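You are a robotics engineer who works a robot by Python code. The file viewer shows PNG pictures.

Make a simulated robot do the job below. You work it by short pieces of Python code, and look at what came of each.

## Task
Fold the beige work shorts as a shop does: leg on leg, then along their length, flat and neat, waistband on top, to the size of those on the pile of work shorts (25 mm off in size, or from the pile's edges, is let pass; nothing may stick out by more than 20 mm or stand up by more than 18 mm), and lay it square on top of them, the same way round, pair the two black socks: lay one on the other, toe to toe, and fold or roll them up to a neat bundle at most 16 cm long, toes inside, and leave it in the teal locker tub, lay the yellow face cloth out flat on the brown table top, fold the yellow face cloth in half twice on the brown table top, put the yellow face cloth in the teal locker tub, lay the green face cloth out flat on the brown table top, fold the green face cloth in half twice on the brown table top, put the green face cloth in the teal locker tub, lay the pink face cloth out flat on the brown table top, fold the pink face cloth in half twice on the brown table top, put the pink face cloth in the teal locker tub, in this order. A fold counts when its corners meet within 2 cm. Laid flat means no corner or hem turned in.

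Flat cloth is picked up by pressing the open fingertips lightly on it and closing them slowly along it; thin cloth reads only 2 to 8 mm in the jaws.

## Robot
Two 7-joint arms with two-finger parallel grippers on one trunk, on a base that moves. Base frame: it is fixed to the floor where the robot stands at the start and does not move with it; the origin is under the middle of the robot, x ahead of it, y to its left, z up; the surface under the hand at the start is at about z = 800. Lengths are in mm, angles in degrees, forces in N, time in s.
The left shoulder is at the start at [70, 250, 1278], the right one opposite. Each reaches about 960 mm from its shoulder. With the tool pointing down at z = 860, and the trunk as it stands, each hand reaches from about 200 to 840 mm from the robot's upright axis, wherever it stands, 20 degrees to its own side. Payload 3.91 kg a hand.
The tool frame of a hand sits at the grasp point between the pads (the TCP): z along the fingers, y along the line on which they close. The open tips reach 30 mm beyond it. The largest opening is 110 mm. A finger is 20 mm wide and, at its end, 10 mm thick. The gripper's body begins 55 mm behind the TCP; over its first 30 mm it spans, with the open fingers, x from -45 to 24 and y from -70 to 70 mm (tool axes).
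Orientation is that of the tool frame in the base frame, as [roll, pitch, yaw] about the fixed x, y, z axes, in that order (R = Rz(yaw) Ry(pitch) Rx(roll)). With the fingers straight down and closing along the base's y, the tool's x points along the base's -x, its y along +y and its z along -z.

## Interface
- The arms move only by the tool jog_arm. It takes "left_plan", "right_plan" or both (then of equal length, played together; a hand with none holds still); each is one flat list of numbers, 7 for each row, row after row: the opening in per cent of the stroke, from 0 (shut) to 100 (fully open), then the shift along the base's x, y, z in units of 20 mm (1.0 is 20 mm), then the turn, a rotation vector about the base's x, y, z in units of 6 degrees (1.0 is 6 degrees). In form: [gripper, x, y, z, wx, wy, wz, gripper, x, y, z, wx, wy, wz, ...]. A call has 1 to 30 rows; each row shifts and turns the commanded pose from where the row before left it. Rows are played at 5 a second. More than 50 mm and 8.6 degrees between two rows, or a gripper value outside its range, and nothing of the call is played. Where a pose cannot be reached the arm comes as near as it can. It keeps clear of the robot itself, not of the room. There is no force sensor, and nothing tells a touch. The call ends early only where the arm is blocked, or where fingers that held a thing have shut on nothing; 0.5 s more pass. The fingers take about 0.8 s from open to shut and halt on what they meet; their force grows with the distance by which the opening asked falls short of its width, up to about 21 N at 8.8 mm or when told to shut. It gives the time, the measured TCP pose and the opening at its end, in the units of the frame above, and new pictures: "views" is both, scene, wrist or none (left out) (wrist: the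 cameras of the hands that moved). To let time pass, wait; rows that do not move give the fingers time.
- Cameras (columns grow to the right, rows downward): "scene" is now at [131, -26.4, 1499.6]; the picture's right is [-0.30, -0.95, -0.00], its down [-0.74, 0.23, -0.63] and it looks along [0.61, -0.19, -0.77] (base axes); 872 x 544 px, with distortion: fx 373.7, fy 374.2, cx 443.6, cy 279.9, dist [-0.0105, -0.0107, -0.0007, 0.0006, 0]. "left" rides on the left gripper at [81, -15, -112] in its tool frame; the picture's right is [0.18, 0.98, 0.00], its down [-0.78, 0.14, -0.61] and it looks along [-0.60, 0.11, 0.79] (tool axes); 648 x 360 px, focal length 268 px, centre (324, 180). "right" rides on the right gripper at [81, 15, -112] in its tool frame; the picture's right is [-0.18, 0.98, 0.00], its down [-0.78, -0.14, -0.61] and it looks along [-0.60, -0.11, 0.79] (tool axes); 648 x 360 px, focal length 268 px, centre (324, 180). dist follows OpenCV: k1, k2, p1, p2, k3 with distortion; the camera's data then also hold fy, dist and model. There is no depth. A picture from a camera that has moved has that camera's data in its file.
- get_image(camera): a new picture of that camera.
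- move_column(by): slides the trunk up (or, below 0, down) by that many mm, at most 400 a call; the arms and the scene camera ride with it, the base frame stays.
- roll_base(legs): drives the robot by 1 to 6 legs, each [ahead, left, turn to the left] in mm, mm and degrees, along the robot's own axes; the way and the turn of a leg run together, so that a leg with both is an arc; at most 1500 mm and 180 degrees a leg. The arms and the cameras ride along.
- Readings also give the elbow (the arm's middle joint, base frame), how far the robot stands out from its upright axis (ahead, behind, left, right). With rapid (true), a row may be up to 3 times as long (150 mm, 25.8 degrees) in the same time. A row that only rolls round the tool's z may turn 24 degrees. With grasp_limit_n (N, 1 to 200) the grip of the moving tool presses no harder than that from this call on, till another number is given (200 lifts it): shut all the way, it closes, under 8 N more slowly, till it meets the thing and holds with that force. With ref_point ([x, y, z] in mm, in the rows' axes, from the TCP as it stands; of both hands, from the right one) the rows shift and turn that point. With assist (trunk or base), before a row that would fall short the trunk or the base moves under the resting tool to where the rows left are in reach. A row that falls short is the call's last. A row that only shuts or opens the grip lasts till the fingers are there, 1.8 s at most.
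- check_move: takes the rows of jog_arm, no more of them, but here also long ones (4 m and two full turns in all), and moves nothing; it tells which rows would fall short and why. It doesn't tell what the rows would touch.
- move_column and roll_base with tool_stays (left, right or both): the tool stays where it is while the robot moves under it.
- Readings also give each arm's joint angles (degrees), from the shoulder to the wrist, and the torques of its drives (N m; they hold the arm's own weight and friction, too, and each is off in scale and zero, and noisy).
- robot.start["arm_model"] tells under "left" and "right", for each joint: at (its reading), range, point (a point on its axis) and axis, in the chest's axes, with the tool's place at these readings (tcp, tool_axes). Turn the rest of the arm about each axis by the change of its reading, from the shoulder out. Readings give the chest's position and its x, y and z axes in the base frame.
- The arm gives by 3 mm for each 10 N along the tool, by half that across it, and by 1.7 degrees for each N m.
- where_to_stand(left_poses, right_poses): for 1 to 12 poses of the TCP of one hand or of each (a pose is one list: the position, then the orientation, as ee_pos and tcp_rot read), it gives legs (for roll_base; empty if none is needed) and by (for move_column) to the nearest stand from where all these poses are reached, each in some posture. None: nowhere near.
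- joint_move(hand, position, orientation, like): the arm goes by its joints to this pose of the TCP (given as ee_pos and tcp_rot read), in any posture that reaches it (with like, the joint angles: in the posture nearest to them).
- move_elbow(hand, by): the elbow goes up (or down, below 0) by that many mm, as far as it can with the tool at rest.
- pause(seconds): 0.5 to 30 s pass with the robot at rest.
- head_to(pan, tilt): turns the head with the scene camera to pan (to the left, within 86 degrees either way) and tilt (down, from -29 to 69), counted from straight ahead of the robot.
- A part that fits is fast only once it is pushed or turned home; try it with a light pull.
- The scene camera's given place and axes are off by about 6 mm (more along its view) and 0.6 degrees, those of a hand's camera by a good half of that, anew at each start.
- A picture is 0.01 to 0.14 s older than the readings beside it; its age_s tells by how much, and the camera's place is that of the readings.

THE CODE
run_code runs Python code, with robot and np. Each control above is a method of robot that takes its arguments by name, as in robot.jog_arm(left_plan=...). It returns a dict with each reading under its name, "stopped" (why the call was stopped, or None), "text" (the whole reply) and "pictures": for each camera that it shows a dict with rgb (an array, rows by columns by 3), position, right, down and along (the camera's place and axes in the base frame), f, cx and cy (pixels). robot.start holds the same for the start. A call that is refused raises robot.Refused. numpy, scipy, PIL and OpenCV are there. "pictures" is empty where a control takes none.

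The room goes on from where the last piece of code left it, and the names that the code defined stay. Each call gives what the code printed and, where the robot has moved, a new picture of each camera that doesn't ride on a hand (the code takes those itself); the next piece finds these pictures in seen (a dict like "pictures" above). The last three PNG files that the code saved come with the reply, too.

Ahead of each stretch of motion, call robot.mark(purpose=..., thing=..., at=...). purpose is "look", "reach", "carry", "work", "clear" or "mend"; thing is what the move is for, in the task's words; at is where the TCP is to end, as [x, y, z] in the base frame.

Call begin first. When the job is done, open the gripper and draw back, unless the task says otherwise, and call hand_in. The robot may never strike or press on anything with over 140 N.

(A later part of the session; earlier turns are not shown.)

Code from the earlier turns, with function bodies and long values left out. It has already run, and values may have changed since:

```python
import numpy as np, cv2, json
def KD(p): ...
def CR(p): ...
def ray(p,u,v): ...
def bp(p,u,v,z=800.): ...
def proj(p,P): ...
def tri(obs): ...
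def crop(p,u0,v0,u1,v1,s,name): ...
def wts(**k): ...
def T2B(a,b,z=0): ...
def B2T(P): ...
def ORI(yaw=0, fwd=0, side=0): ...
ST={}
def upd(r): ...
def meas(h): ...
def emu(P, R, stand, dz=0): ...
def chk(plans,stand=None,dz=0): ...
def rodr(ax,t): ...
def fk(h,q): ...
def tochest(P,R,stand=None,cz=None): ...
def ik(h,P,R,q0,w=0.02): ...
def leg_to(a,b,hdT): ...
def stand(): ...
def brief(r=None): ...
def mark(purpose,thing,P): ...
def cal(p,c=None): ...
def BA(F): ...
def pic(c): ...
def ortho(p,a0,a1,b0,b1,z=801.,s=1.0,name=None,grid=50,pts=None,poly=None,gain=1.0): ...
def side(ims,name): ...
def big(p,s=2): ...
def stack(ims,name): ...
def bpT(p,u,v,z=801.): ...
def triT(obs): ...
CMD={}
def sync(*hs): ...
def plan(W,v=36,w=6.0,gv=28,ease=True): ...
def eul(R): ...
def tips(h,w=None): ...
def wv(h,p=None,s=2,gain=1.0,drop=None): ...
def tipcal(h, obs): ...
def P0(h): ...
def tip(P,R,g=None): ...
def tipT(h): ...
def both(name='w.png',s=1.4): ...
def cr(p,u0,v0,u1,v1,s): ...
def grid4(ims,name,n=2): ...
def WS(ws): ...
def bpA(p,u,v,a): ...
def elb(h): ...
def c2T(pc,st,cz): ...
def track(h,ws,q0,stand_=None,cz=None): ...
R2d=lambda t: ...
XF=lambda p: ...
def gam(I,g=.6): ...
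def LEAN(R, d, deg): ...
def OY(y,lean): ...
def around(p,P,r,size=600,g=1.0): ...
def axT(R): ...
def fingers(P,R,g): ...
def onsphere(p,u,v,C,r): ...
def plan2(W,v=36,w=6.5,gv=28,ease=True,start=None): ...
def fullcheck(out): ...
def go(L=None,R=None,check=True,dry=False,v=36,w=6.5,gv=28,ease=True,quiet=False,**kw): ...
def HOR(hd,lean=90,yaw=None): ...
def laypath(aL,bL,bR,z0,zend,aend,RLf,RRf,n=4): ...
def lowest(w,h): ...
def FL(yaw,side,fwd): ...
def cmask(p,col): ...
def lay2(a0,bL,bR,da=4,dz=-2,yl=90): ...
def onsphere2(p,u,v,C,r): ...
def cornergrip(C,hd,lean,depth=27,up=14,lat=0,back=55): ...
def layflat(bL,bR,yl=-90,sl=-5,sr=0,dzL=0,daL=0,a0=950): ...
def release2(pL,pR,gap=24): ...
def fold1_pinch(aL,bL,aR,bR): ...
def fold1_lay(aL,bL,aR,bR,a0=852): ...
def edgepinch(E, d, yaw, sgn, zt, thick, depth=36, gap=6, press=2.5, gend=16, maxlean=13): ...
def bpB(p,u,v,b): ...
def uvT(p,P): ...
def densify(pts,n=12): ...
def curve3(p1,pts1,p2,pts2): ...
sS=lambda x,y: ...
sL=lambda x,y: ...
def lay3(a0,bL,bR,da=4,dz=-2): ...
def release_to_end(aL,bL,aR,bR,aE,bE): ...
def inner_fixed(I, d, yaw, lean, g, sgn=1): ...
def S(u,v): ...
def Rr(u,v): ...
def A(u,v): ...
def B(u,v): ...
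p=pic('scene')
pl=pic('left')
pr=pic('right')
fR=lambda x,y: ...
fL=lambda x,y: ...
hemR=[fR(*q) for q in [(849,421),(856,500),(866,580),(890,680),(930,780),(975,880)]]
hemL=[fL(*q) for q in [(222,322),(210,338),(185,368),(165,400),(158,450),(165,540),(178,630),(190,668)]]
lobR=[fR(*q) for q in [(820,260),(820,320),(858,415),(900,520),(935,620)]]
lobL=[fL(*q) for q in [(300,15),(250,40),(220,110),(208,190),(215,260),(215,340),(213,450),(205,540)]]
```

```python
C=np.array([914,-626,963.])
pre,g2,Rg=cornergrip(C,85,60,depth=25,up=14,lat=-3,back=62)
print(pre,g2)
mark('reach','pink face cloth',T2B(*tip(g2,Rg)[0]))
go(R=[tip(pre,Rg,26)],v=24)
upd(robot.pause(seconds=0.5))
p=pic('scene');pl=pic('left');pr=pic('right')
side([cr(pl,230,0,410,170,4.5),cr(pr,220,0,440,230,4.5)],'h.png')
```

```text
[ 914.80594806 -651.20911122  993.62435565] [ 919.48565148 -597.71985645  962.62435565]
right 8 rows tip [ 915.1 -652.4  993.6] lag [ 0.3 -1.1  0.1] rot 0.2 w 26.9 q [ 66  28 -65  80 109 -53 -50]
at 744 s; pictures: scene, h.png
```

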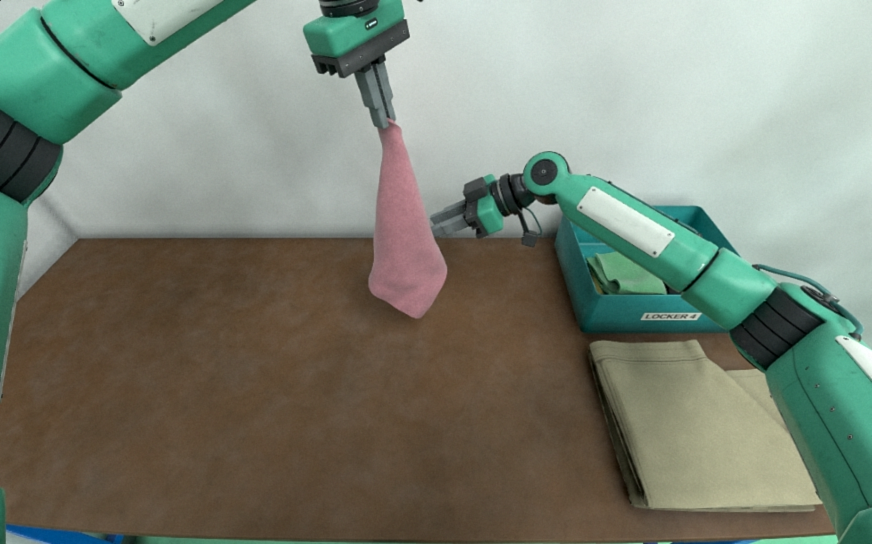

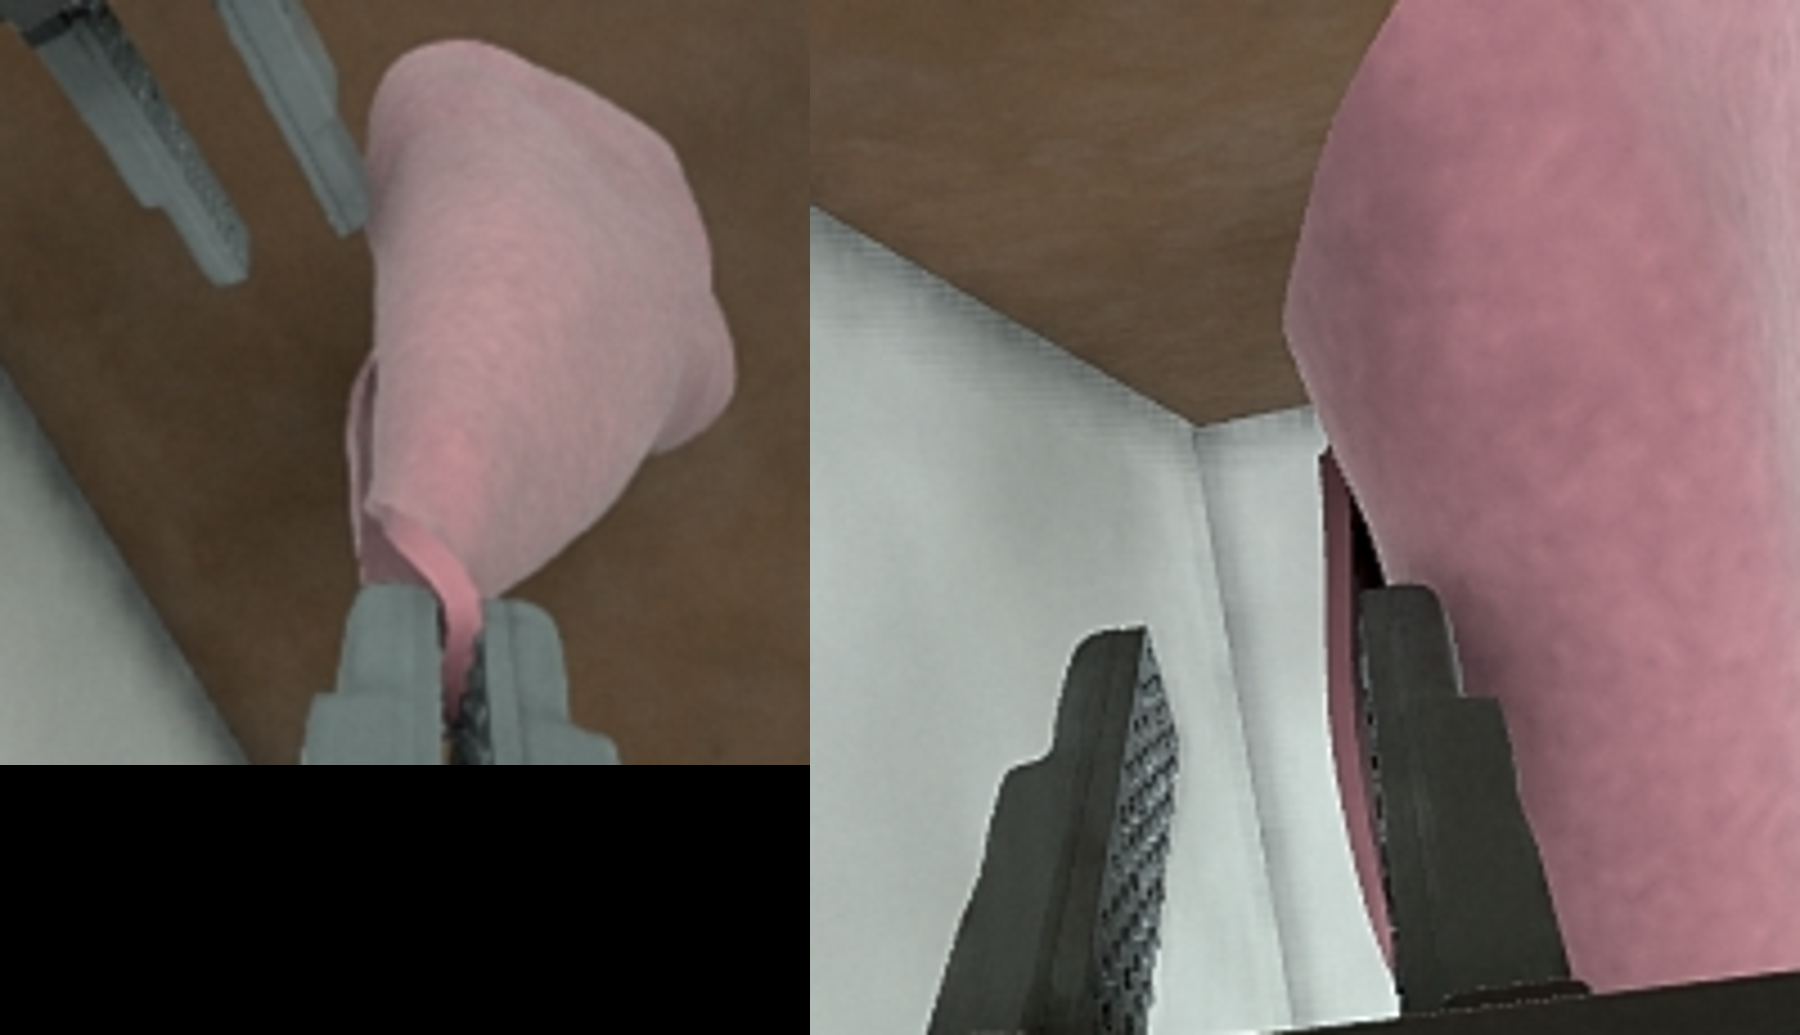

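```python
pl0,pr0=pl,pr
upd(robot.pause(seconds=0.7))
p=pic('scene');pl=pic('left');pr=pic('right')
side([cr(pl,230,0,410,170,4.5),cr(pr,220,0,440,230,4.5)],'h.png')
print(B2T(pr['position']).round(0), fingers(tipT('right'),CMD['right'][1],27))
```

```text
[ 885. -813.  992.] (array([ 933.5, -654. ,  993.6]), array([ 896.7, -650.8,  993.6]))
at 746 s; pictures: scene, h.png
```

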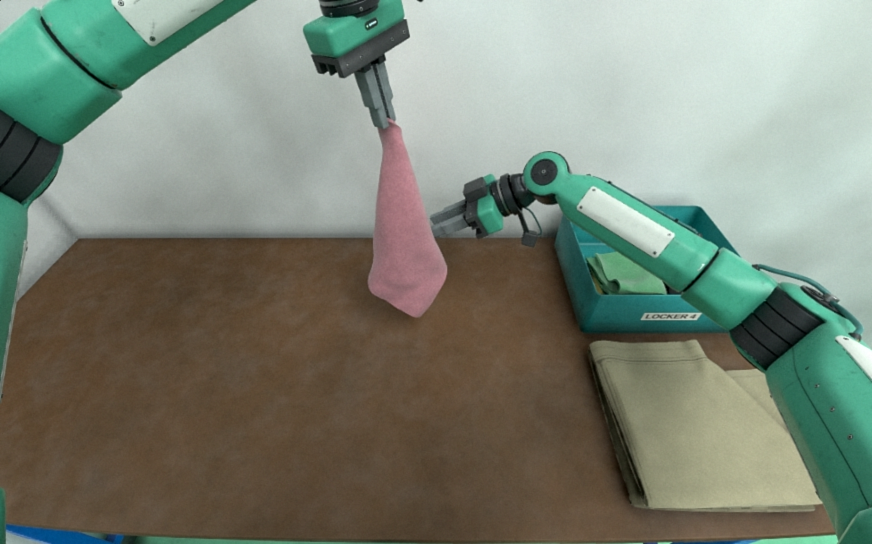

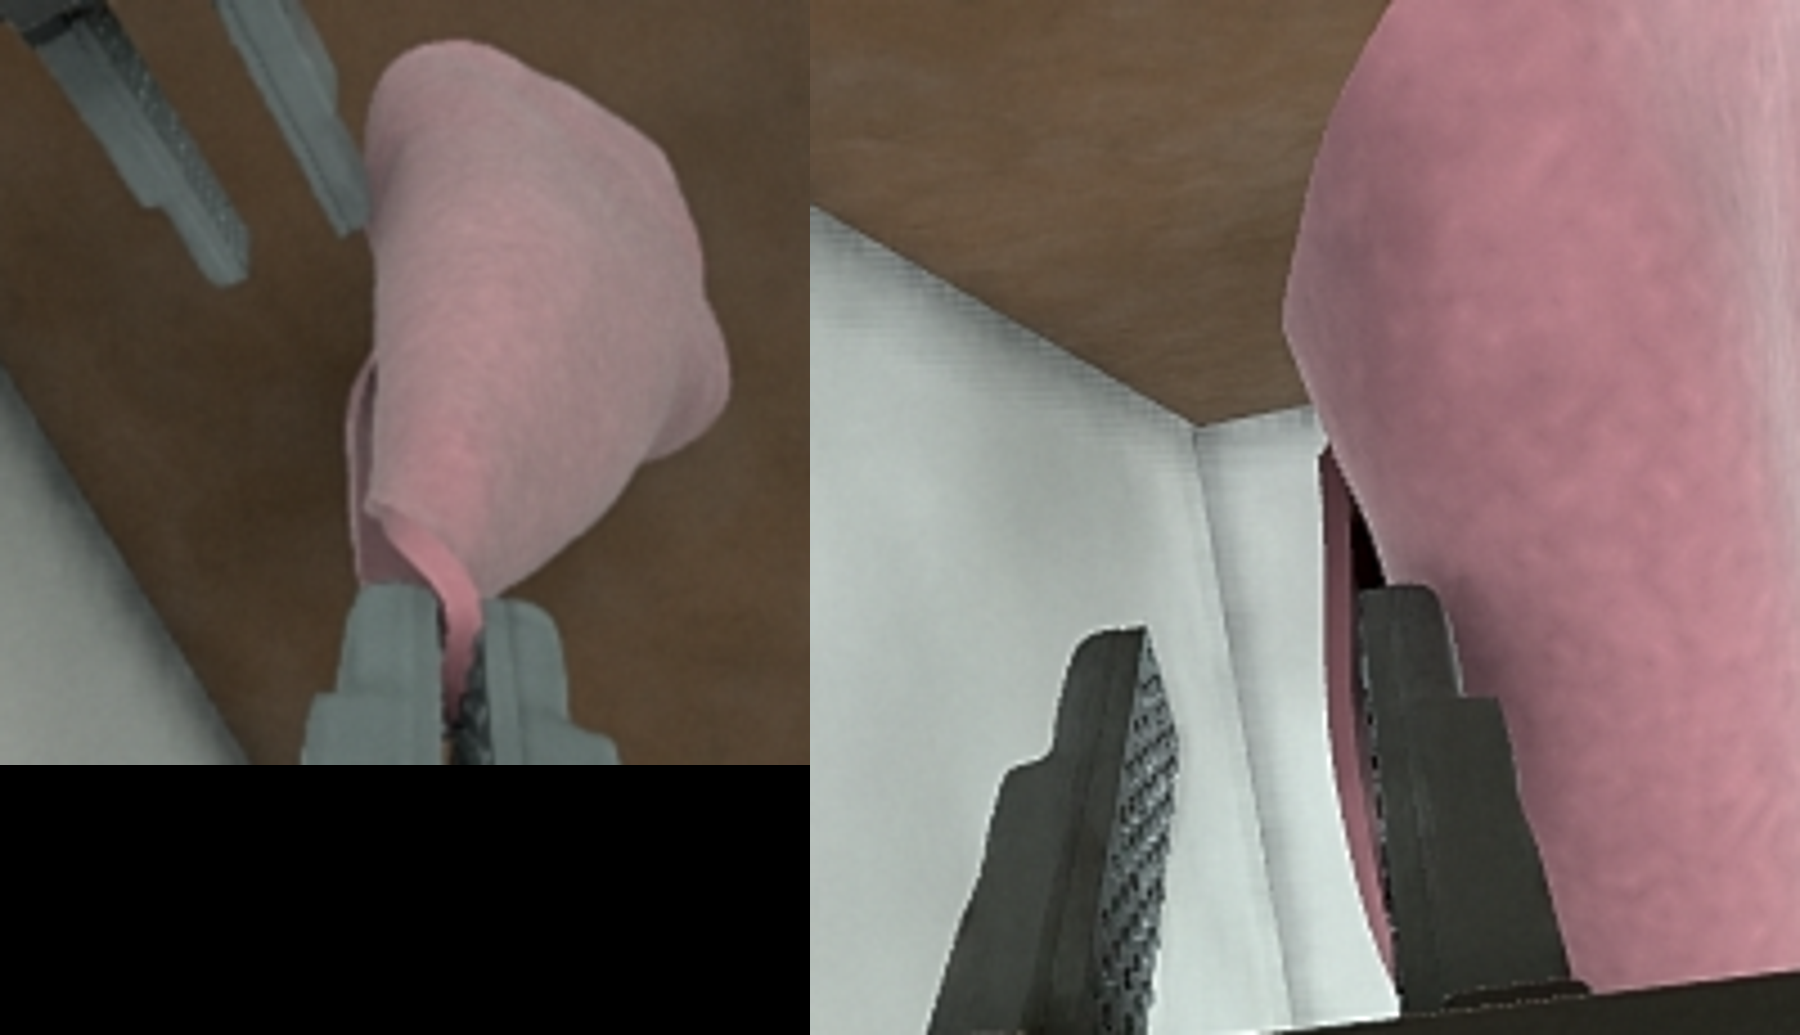

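```python
fR=lambda x,y:(220+(x-810)/4.5,y/4.5); fL=lambda x,y:(230+x/4.5,y/4.5)
hemR=[fR(*q) for q in [(1324,456),(1326,520),(1329,600),(1331,700),(1338,790),(1356,880)]]
hemL=[fL(*q) for q in [(395,325),(375,355),(358,385),(349,420),(350,480),(355,540),(362,585)]]
for r in curve3(pr,hemR,pl,hemL): print(r)
print('lobe')
lobR=[fR(*q) for q in [(1285,325),(1330,440),(1385,580)]]
for q in lobR: print([bpB(pr,*q,b) for b in (-660,-645,-630,-615)])
for z in (1050,1000,980,960,940): print(z,bpT(pl,*fL(378,350),z),bpT(pl,*fL(375,270),z),bpT(pl,*fL(366,200),z),bpT(pl,*fL(370,110),z))
print('finger tips seen in left cam', bpT(pl,*fL(348,232),993+9),bpT(pl,*fL(230,282),993+9))
for b in (-630,-620,-610): print(bpB(pr,*fR(1324,456),b))
```

```text
(array([ 908.1, -616.7,  961.3]), array([0., 0.]))
(array([ 909.3, -615.9,  971. ]), array([0.1, 0.1]))
(array([ 911. , -614.5,  983.6]), array([0.1, 0.1]))
(array([ 913.9, -611.8,  999.9]), array([0.1, 0.1]))
(array([ 915.4, -608.7, 1015.5]), array([0., 0.]))
(array([ 915.2, -605.5, 1032.1]), array([0., 0.]))
lobe
[array([ 905. , -660. ,  952.1]), array([ 907. , -645. ,  948.2]), array([ 909. , -630. ,  944.3]), array([ 911. , -615. ,  940.4])]
[array([ 901.7, -660. ,  966.6]), array([ 903.3, -645. ,  964.1]), array([ 905. , -630. ,  961.7]), array([ 906.6, -615. ,  959.2])]
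[array([ 897.5, -660. ,  984.6]), array([ 898.8, -645. ,  983.9]), array([ 900. , -630. ,  983.1]), array([ 901.3, -615. ,  982.4])]
1050 [ 894.5 -620.8 1050. ] [ 886.6 -637.2 1050. ] [ 881.4 -651.3 1050. ] [ 872.  -666.8 1050. ]
1000 [ 906.9 -616.1 1000. ] [ 897.8 -635.1 1000. ] [ 891.8 -651.5 1000. ] [ 880.9 -669.6 1000. ]
980 [ 911.9 -614.2  980. ] [ 902.2 -634.3  980. ] [ 895.9 -651.6  980. ] [ 884.4 -670.6  980. ]
960 [ 916.9 -612.3  960. ] [ 906.7 -633.4  960. ] [ 900.1 -651.7  960. ] [ 887.9 -671.7  960. ]
940 [ 921.9 -610.4  940. ] [ 911.2 -632.6  940. ] [ 904.2 -651.8  940. ] [ 891.5 -672.8  940. ]
finger tips seen in left cam [ 899.6 -646.8 1002. ] [ 936.1 -650.4 1002. ]
[ 906.2 -630.   963.8]
[ 907.4 -620.   962.2]
[ 908.6 -610.   960.7]
at 746 s; pictures: none, as the robot has not moved
```

```python
g2=np.array([913.5,-589,962.])
mark('reach','pink face cloth',T2B(*tip(g2,Rg)[0]))
go(R=[tip([916.5,-622,998],Rg,26),tip([917,-594,992],Rg,26),tip(g2,Rg,22)],v=12)
p=pic('scene');pl=pic('left');pr=pic('right')
side([cr(pl,230,0,410,170,4.5),cr(pr,220,0,440,230,4.5)],'h.png')
```

```text
right 10 rows tip [ 913.9 -589.4  961.8] lag [ 0.5 -0.4 -0.1] rot 0.3 w 21.1 q [ 65  20 -68  76 105 -49 -49]
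at 749 s; pictures: scene, h.png
```

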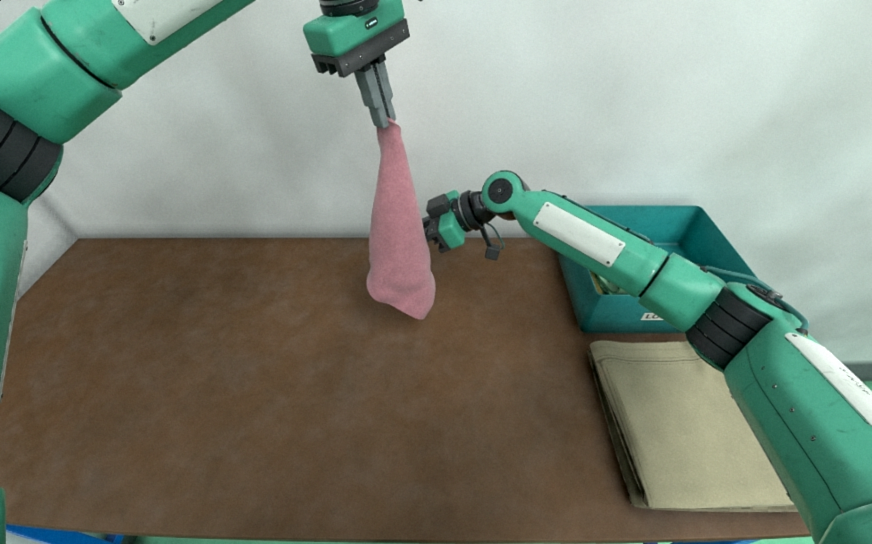

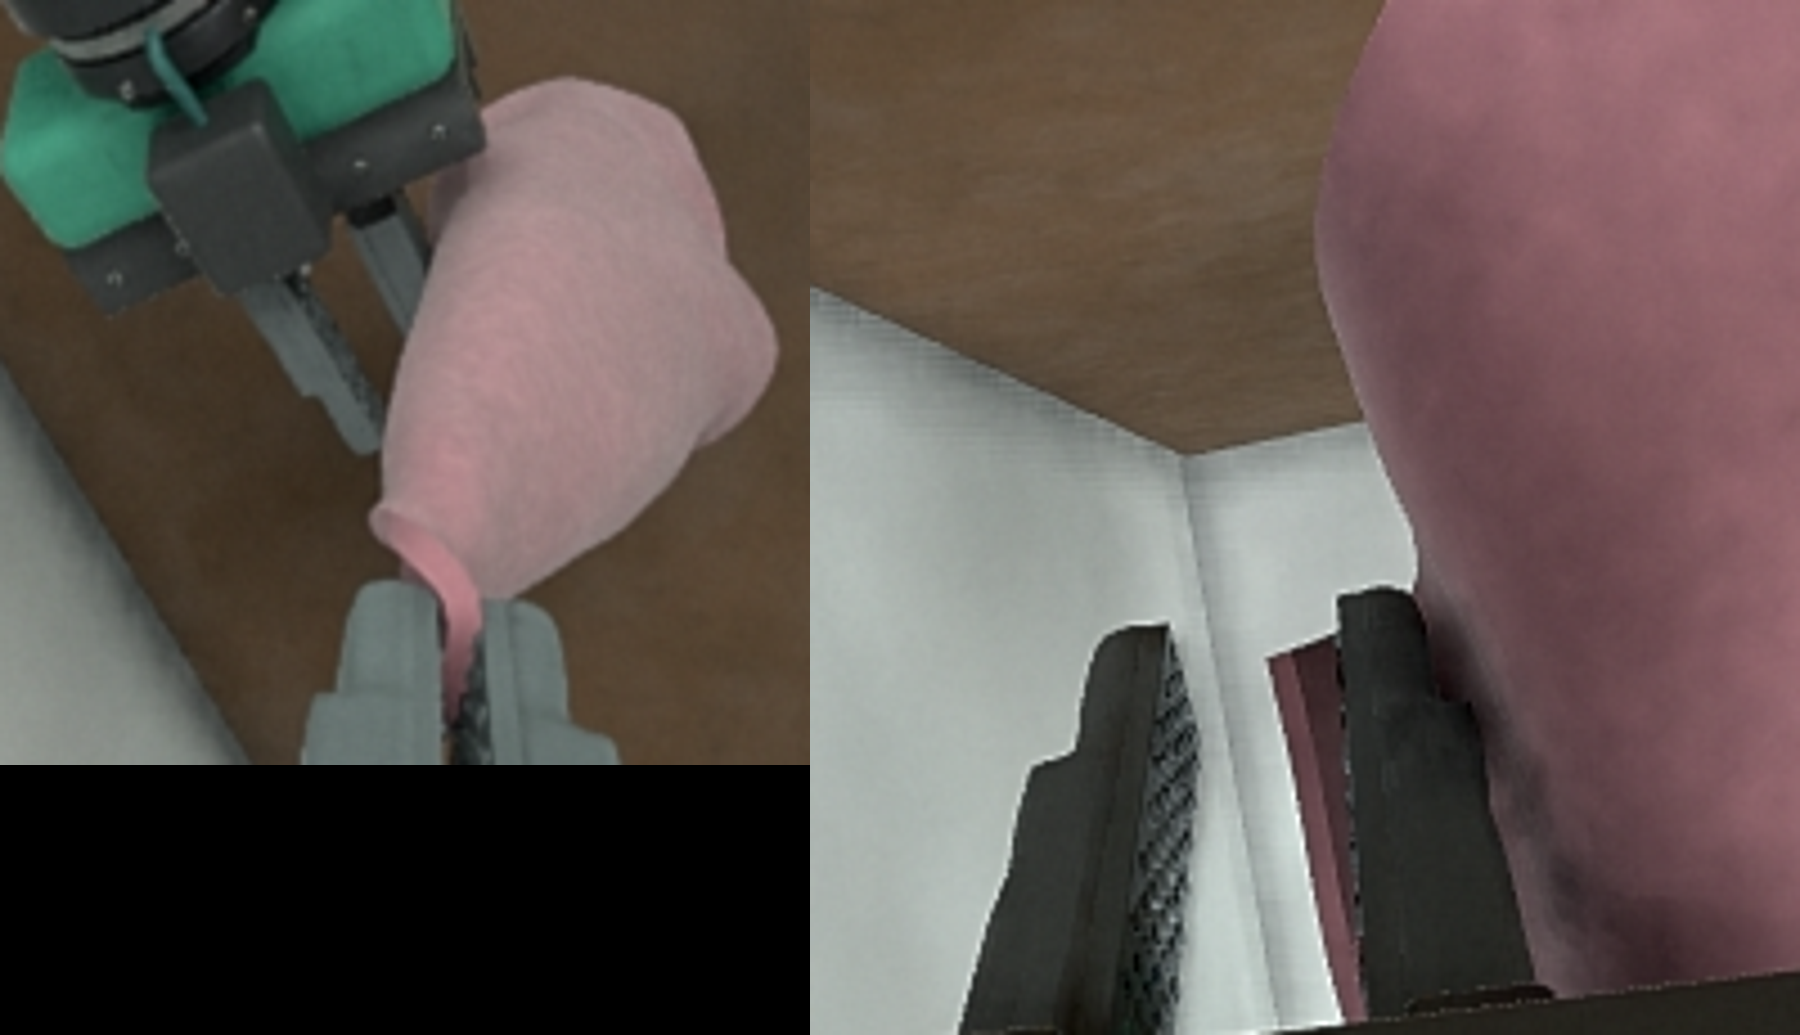

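```python
print(B2T(pr['position']).round(0))
for q in [(1280,655),(1335,635),(1310,800),(1350,1010)]:
    print(q)
    for b in (-620,-610,-600,-590,-580,-570,-560):
        X=bpB(pr,*fR(*q),b); uv=uvT(pl,X); print('  ',X,((uv-[230,0])*4.5).round(0), uvT(p,X).round(0))
side([cr(pr,290,110,370,235,8),cr(pl,290,50,350,140,11)],'h.png')
cr(p,340,100,480,330,5).save('s.png')
```

```text
[ 884. -750.  960.]
(1280, 655)
   [ 907.  -620.   959.7] [393. 309.] [414. 245.]
   [ 908.8 -610.   959.7] [402. 342.] [409. 245.]
   [ 910.6 -600.   959.7] [411. 374.] [403. 244.]
   [ 912.4 -590.   959.7] [420. 405.] [398. 243.]
   [ 914.1 -580.   959.7] [429. 436.] [393. 243.]
   [ 915.9 -570.   959.6] [438. 466.] [388. 242.]
   [ 917.7 -560.   959.6] [446. 495.] [383. 242.]
(1335, 635)
   [ 900.8 -620.   958.6] [411. 299.] [414. 248.]
   [ 902.1 -610.   958.5] [421. 331.] [408. 247.]
   [ 903.3 -600.   958.4] [432. 363.] [403. 247.]
   [ 904.6 -590.   958.3] [442. 394.] [398. 247.]
   [ 905.9 -580.   958.2] [452. 424.] [393. 246.]
   [ 907.2 -570.   958.1] [462. 453.] [388. 246.]
   [ 908.5 -560.   957.9] [471. 482.] [383. 245.]
(1310, 800)
   [ 906.3 -620.   975.9] [386. 317.] [413. 239.]
   [ 908.1 -610.   977.2] [395. 352.] [408. 238.]
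   [ 909.8 -600.   978.4] [405. 386.] [403. 237.]
   [ 911.5 -590.   979.6] [414. 419.] [397. 236.]
   [ 913.2 -580.   980.8] [423. 452.] [392. 234.]
   [ 914.9 -570.   982. ] [432. 484.] [387. 233.]
   [ 916.6 -560.   983.3] [440. 516.] [381. 232.]
(1350, 1010)
   [ 905.7 -620.  1000.2] [374. 331.] [412. 229.]
   [ 907.3 -610.  1003.3] [383. 369.] [407. 227.]
   [ 909.  -600.  1006.3] [392. 407.] [401. 225.]
   [ 910.7 -590.  1009.4] [401. 444.] [396. 223.]
   [ 912.3 -580.  1012.5] [410. 481.] [390. 221.]
   [ 914.  -570.  1015.6] [419. 517.] [385. 219.]
   [ 915.6 -560.  1018.7] [428. 553.] [379. 217.]
at 749 s; pictures: h.png, s.png
```

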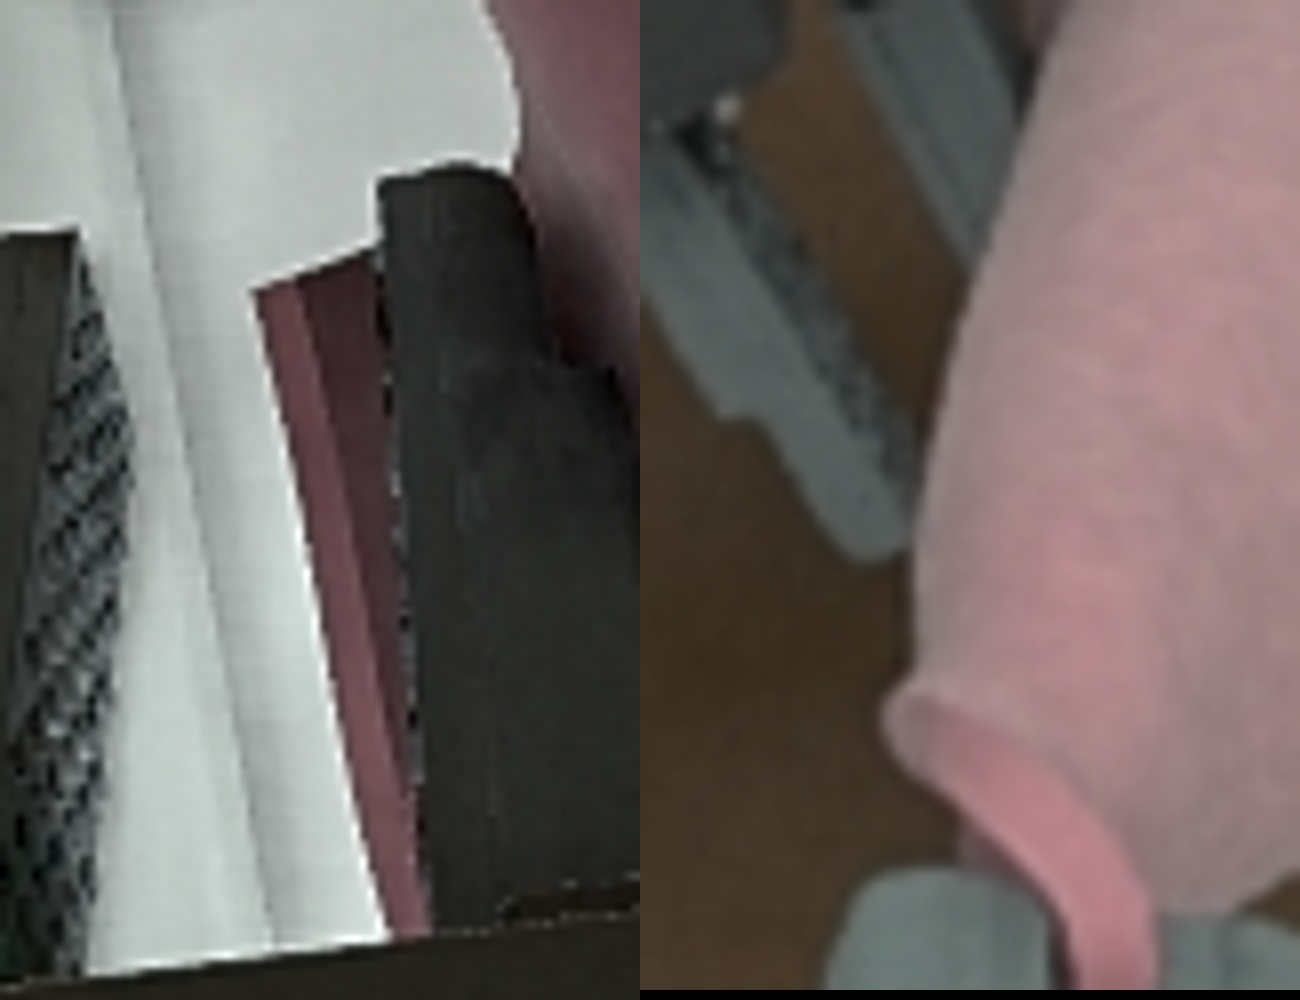

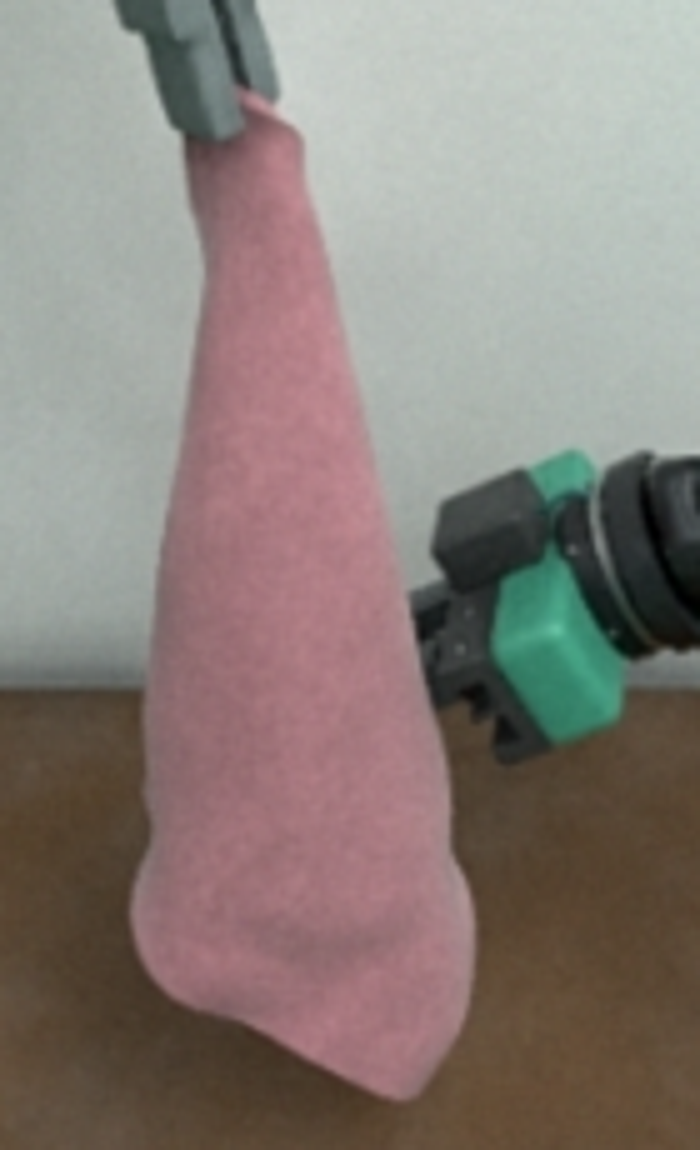

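```python
pr1=pr
mark('work','pink face cloth',T2B(*tip([868,-602,1215],ORI(26,5,-9))[0]))
go(L=[tip([868,-602,1215],ORI(26,5,-9))],v=10,w=4)
upd(robot.pause(seconds=0.5))
p=pic('scene');pl=pic('left');pr=pic('right')
side([cr(pl,230,0,410,170,4.5),cr(pr,220,0,440,230,4.5)],'h.png')
```

```text
left 8 rows tip [ 867.6 -603.4 1214.6] lag [-0.4 -1.3 -0.4] rot 0.2 w 3.9 q [ 103   24  -74   81   99 -102   87]
at 752 s; pictures: scene, h.png
```

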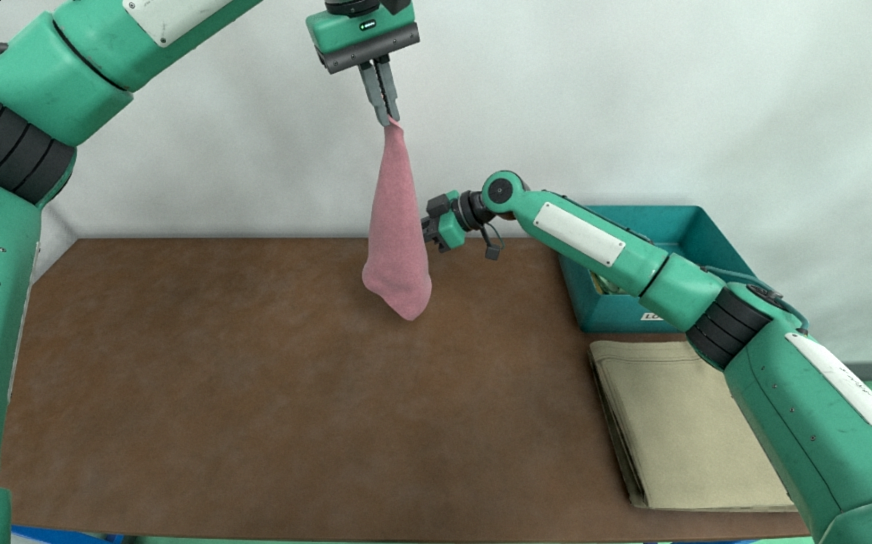

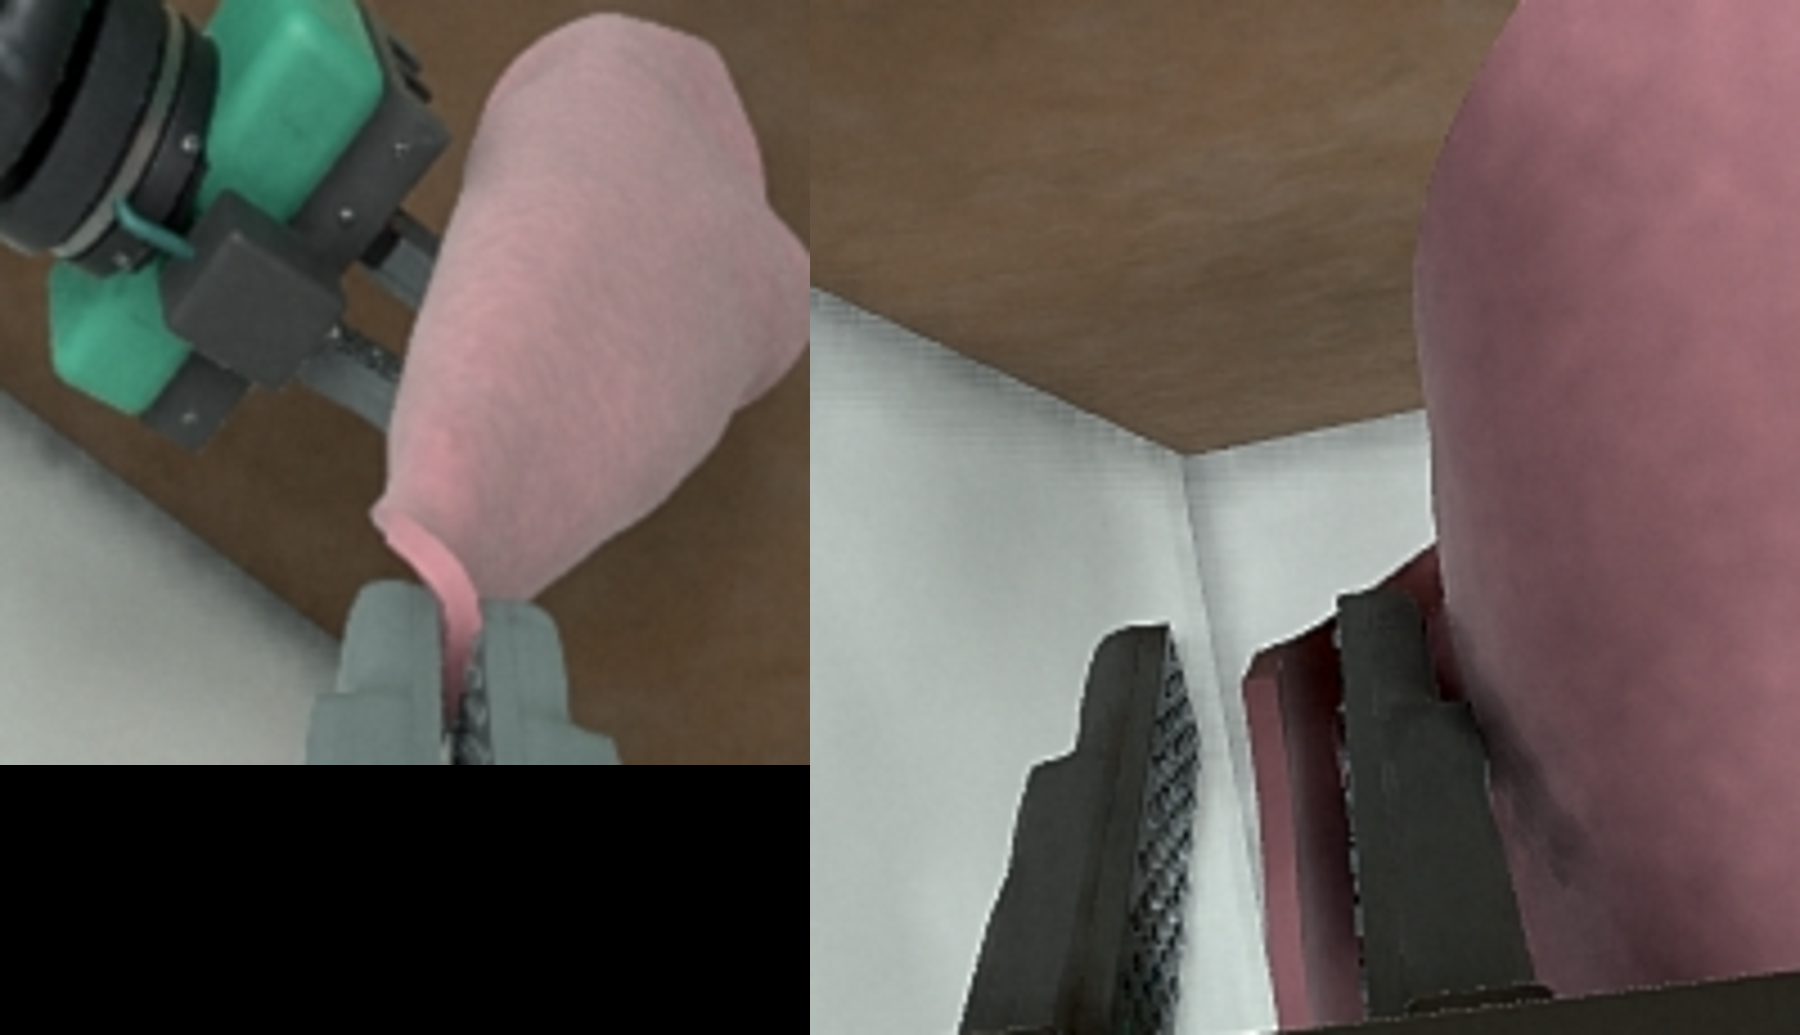

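```python
mark('work','pink face cloth',T2B(*tip([912,-586,962],Rg)[0]))
go(R=[tip([912.5,-586.5,961.5],Rg,12),(None,None,0)],v=5,gv=7,ease=False)
p=pic('scene');pl=pic('left');pr=pic('right')
side([cr(pl,230,0,410,170,4.5),cr(pr,220,0,440,230,4.5)],'h.png')
```

```text
right 3 rows tip [ 913.3 -587.2  961.5] lag [ 0.8 -0.6  0.1] rot 0.3 w 2.7 q [ 65  20 -68  76 105 -49 -49]
at 753 s; pictures: scene, h.png
```

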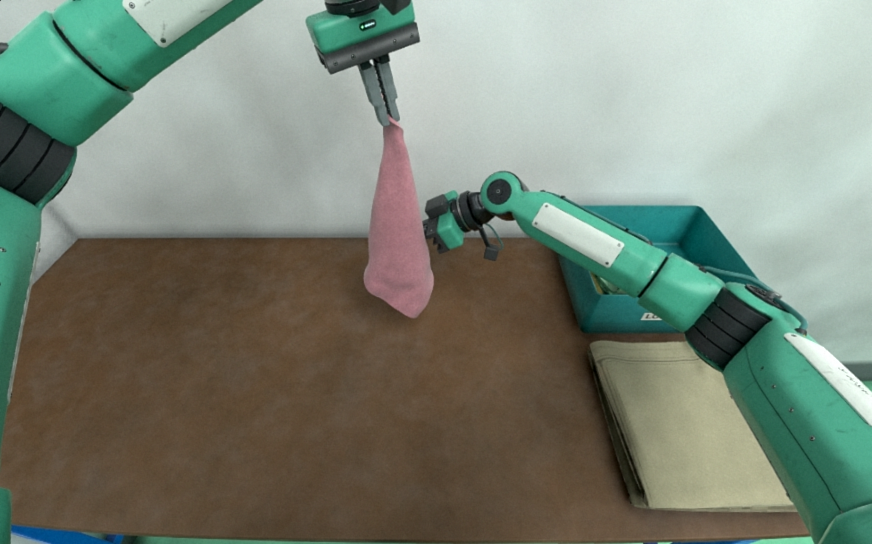

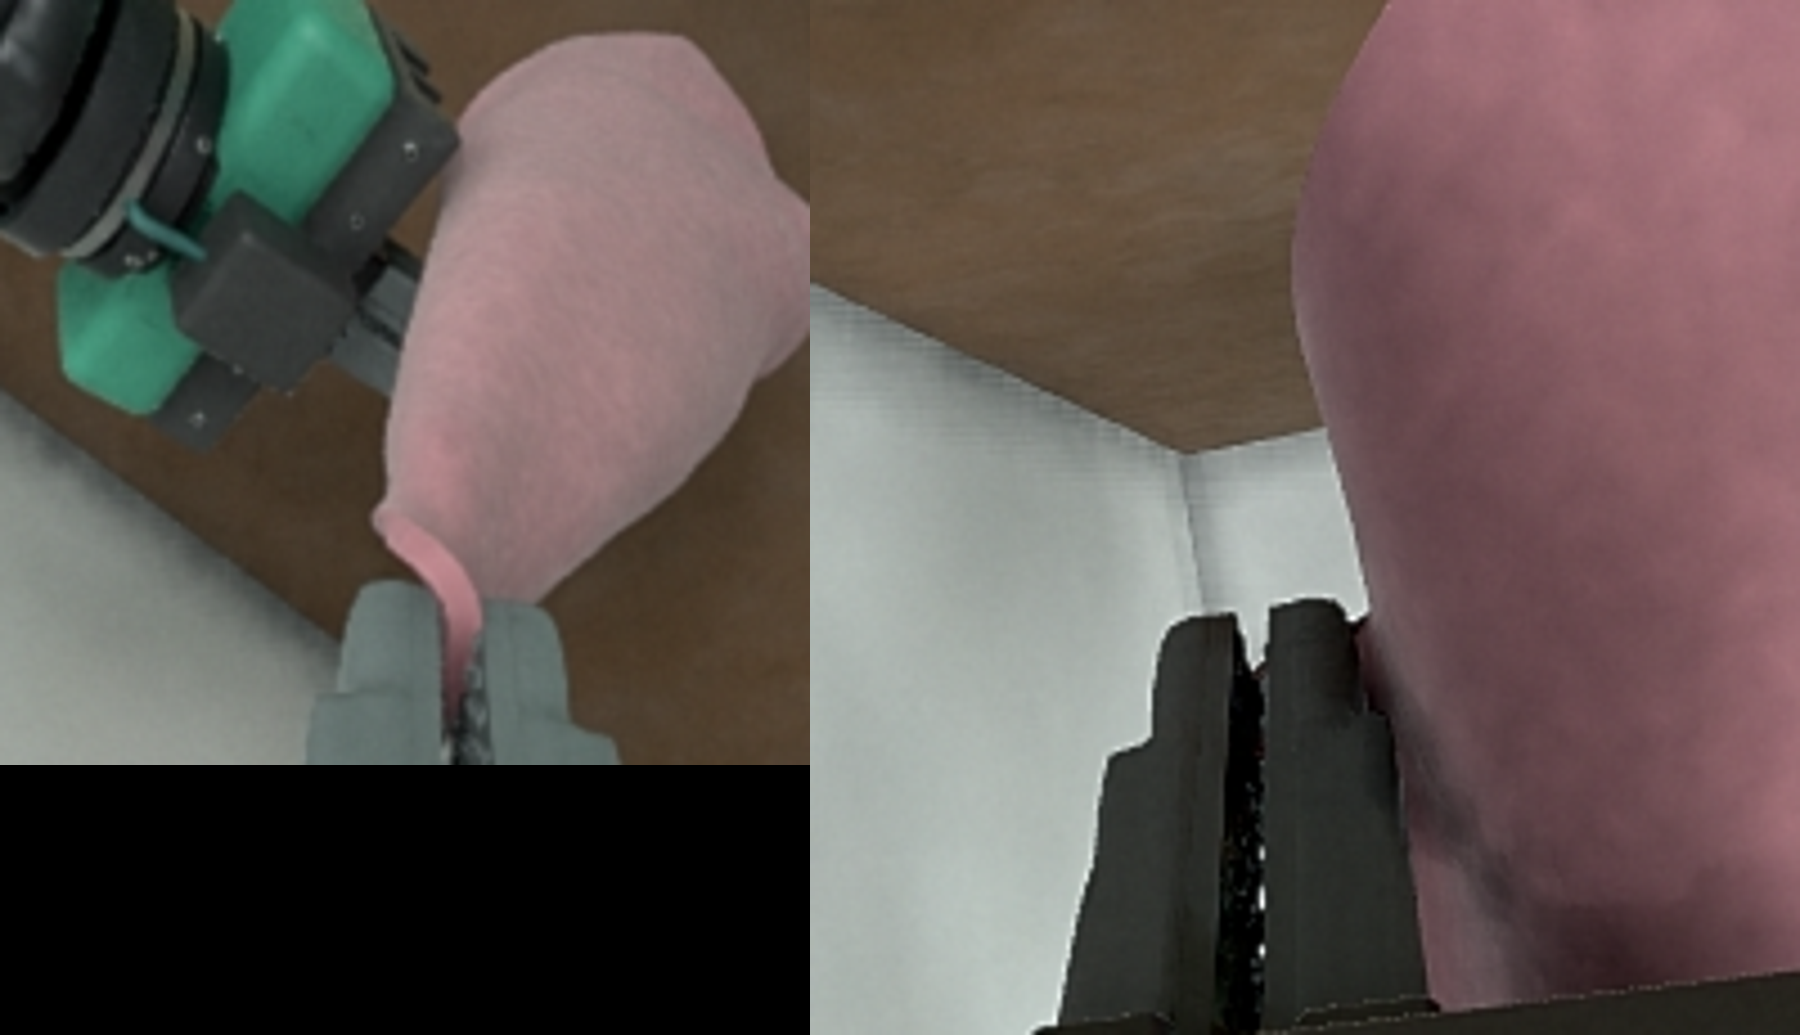

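```python
Lw=[tip([890,-590,1202],FL(-10,-11,8)),tip([920,-570,1165],FL(-52,-15,11)),tip([950,-558,1100],FL(-90,-18,15))]
Rw=[tip([914,-660,988],HOR(85,50)),tip([928,-742,1038],HOR(87,28)),tip([950,-793,1094],FL(90,2,15))]
mark('work','pink face cloth',T2B(*Rw[-1][0]))
go(L=Lw,R=Rw,v=20,w=6.5)
upd(robot.pause(seconds=0.8))
print(ST['left_gripper_width'],ST['right_gripper_width'])
p=pic('scene');pl=pic('left');pr=pic('right')
both('h.png'); cr(p,300,90,580,350,4).save('s.png')
```

```text
left 21 rows tip [ 949.4 -558.7 1098.9] lag [-0.7 -0.7 -1.1] rot 0.2 w 3.9 q [ 89  32 -73  82  87 -83 -43]
right 21 rows tip [ 949.6 -793.6 1094.2] lag [-0.4 -0.6  0.2] rot 0.2 w 2.7 q [ 98  26 -87  80  85 -87 -37]
3.9 2.7
at 758 s; pictures: scene, h.png, s.png
```

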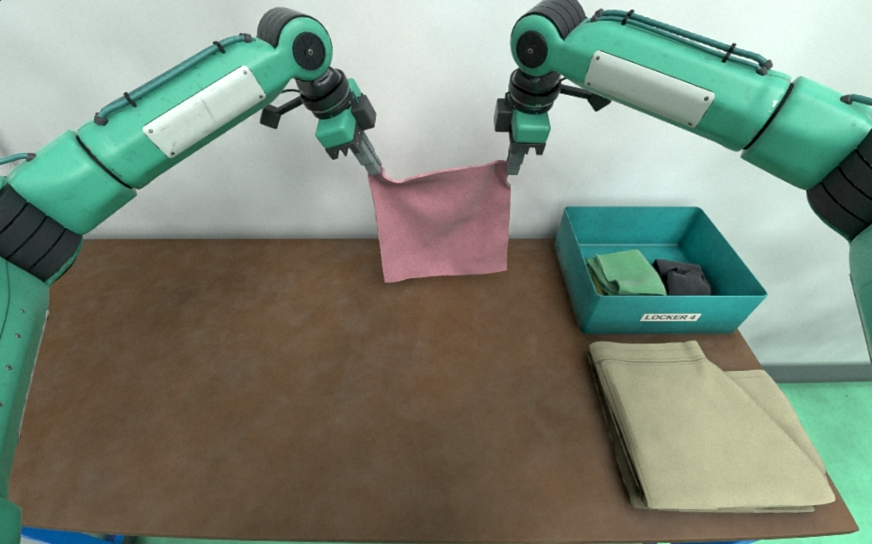

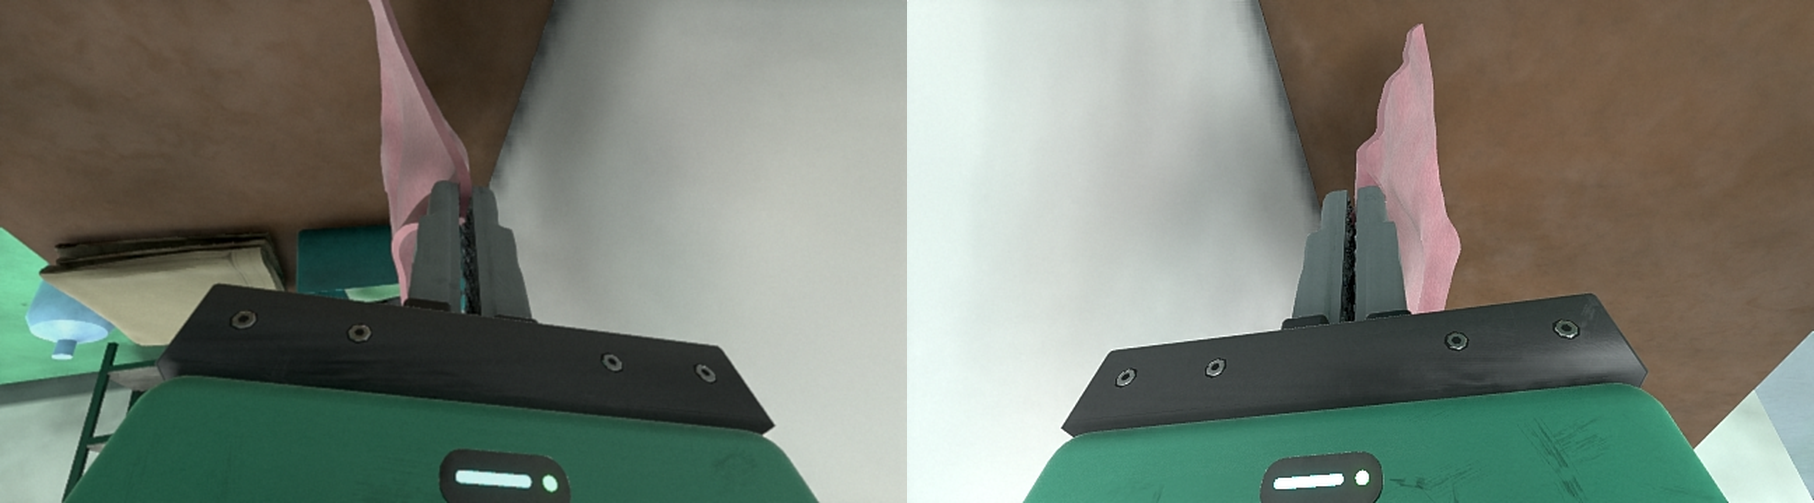

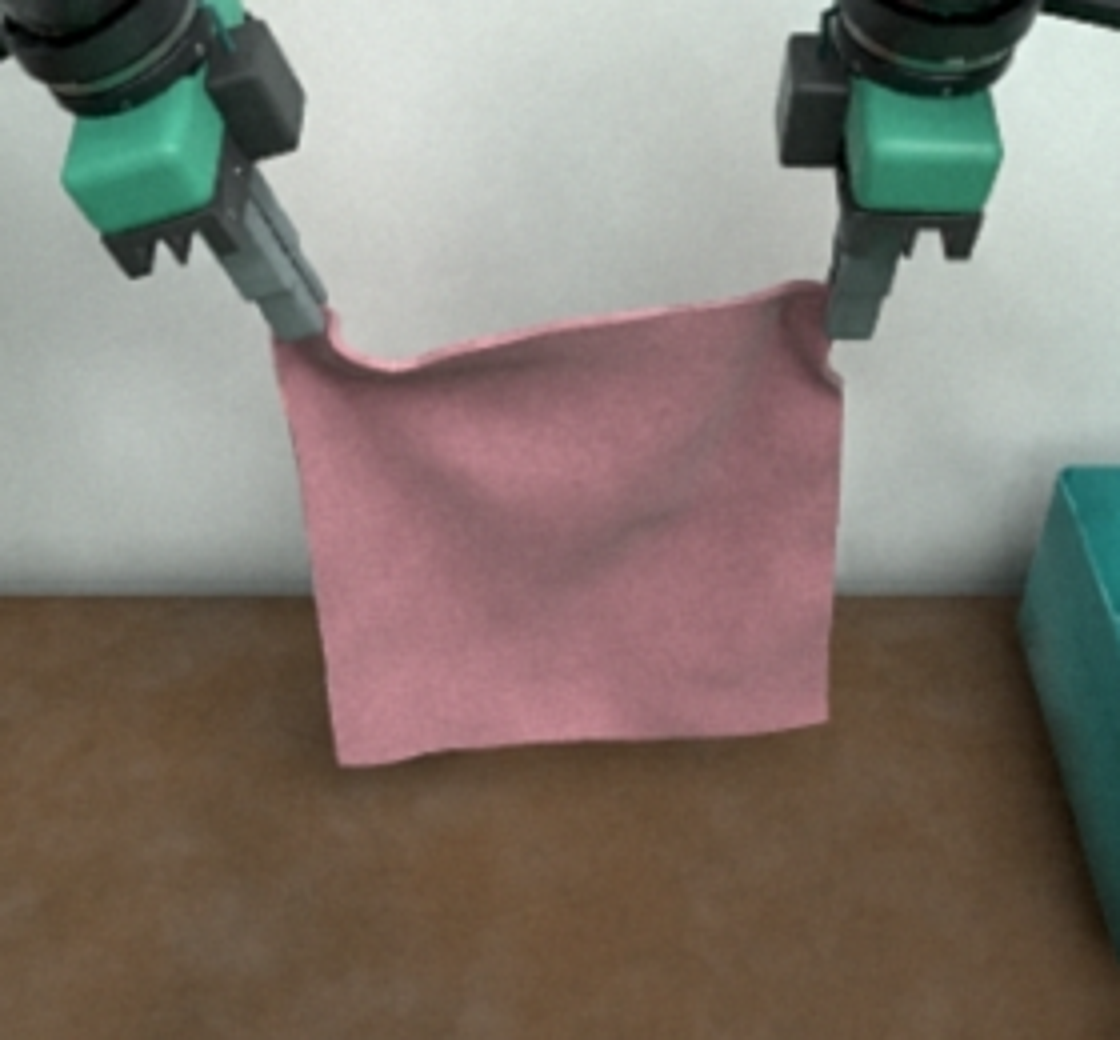

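```python
f4=lambda x,y:(300+x/4,90+y/4)
print('BR',triT([(p,*f4(828,720)),(pr,(1420-907)/1.4,25/1.4)]))
for a in (935,945,955): print(a,bpA(p,*f4(340,767),a),bpA(p,*f4(828,720),a),bpA(p,*f4(580,741),a))
top=[(330,310),(345,350),(395,370),(470,347),(560,325),(660,312),(750,297),(800,283),(828,290)]
P=np.array([bpA(p,*f4(*q),945) for q in top]); print(P, np.linalg.norm(np.diff(P,axis=0),axis=1).sum())
print(bpA(p,*f4(275,340),950),bpA(p,*f4(842,385),950))
cr(p,480,140,540,200,14).save('s.png'); side([cr(pr,280,90,400,230,6),cr(pl,260,70,380,230,6)],'h.png')
```

```text
BR (array([ 955.4, -815.7,  848.5]), array([0.8, 0.8]))
935 [ 935.  -545.8  833.8] [ 935.  -810.2  869.2] [ 935.  -678.   853.7]
945 [ 945.  -543.5  823.2] [ 945.  -812.5  859.3] [ 945.  -678.   843.5]
955 [ 955.  -541.1  812.7] [ 955.  -814.8  849.4] [ 955.  -678.   833.4]
[[ 945.  -572.4 1104.5]
 [ 945.  -576.6 1085.4]
 [ 945.  -597.4 1075.4]
 [ 945.  -630.9 1086.6]
 [ 945.  -670.  1097. ]
 [ 945.  -712.5 1102.9]
 [ 945.  -750.2 1109.7]
 [ 945.  -770.6 1116.1]
 [ 945.  -782.7 1112.9]] 233.52974907166288
[ 950.  -545.8 1087.4] [ 950.  -795.3 1064. ]
at 758 s; pictures: s.png, h.png
```

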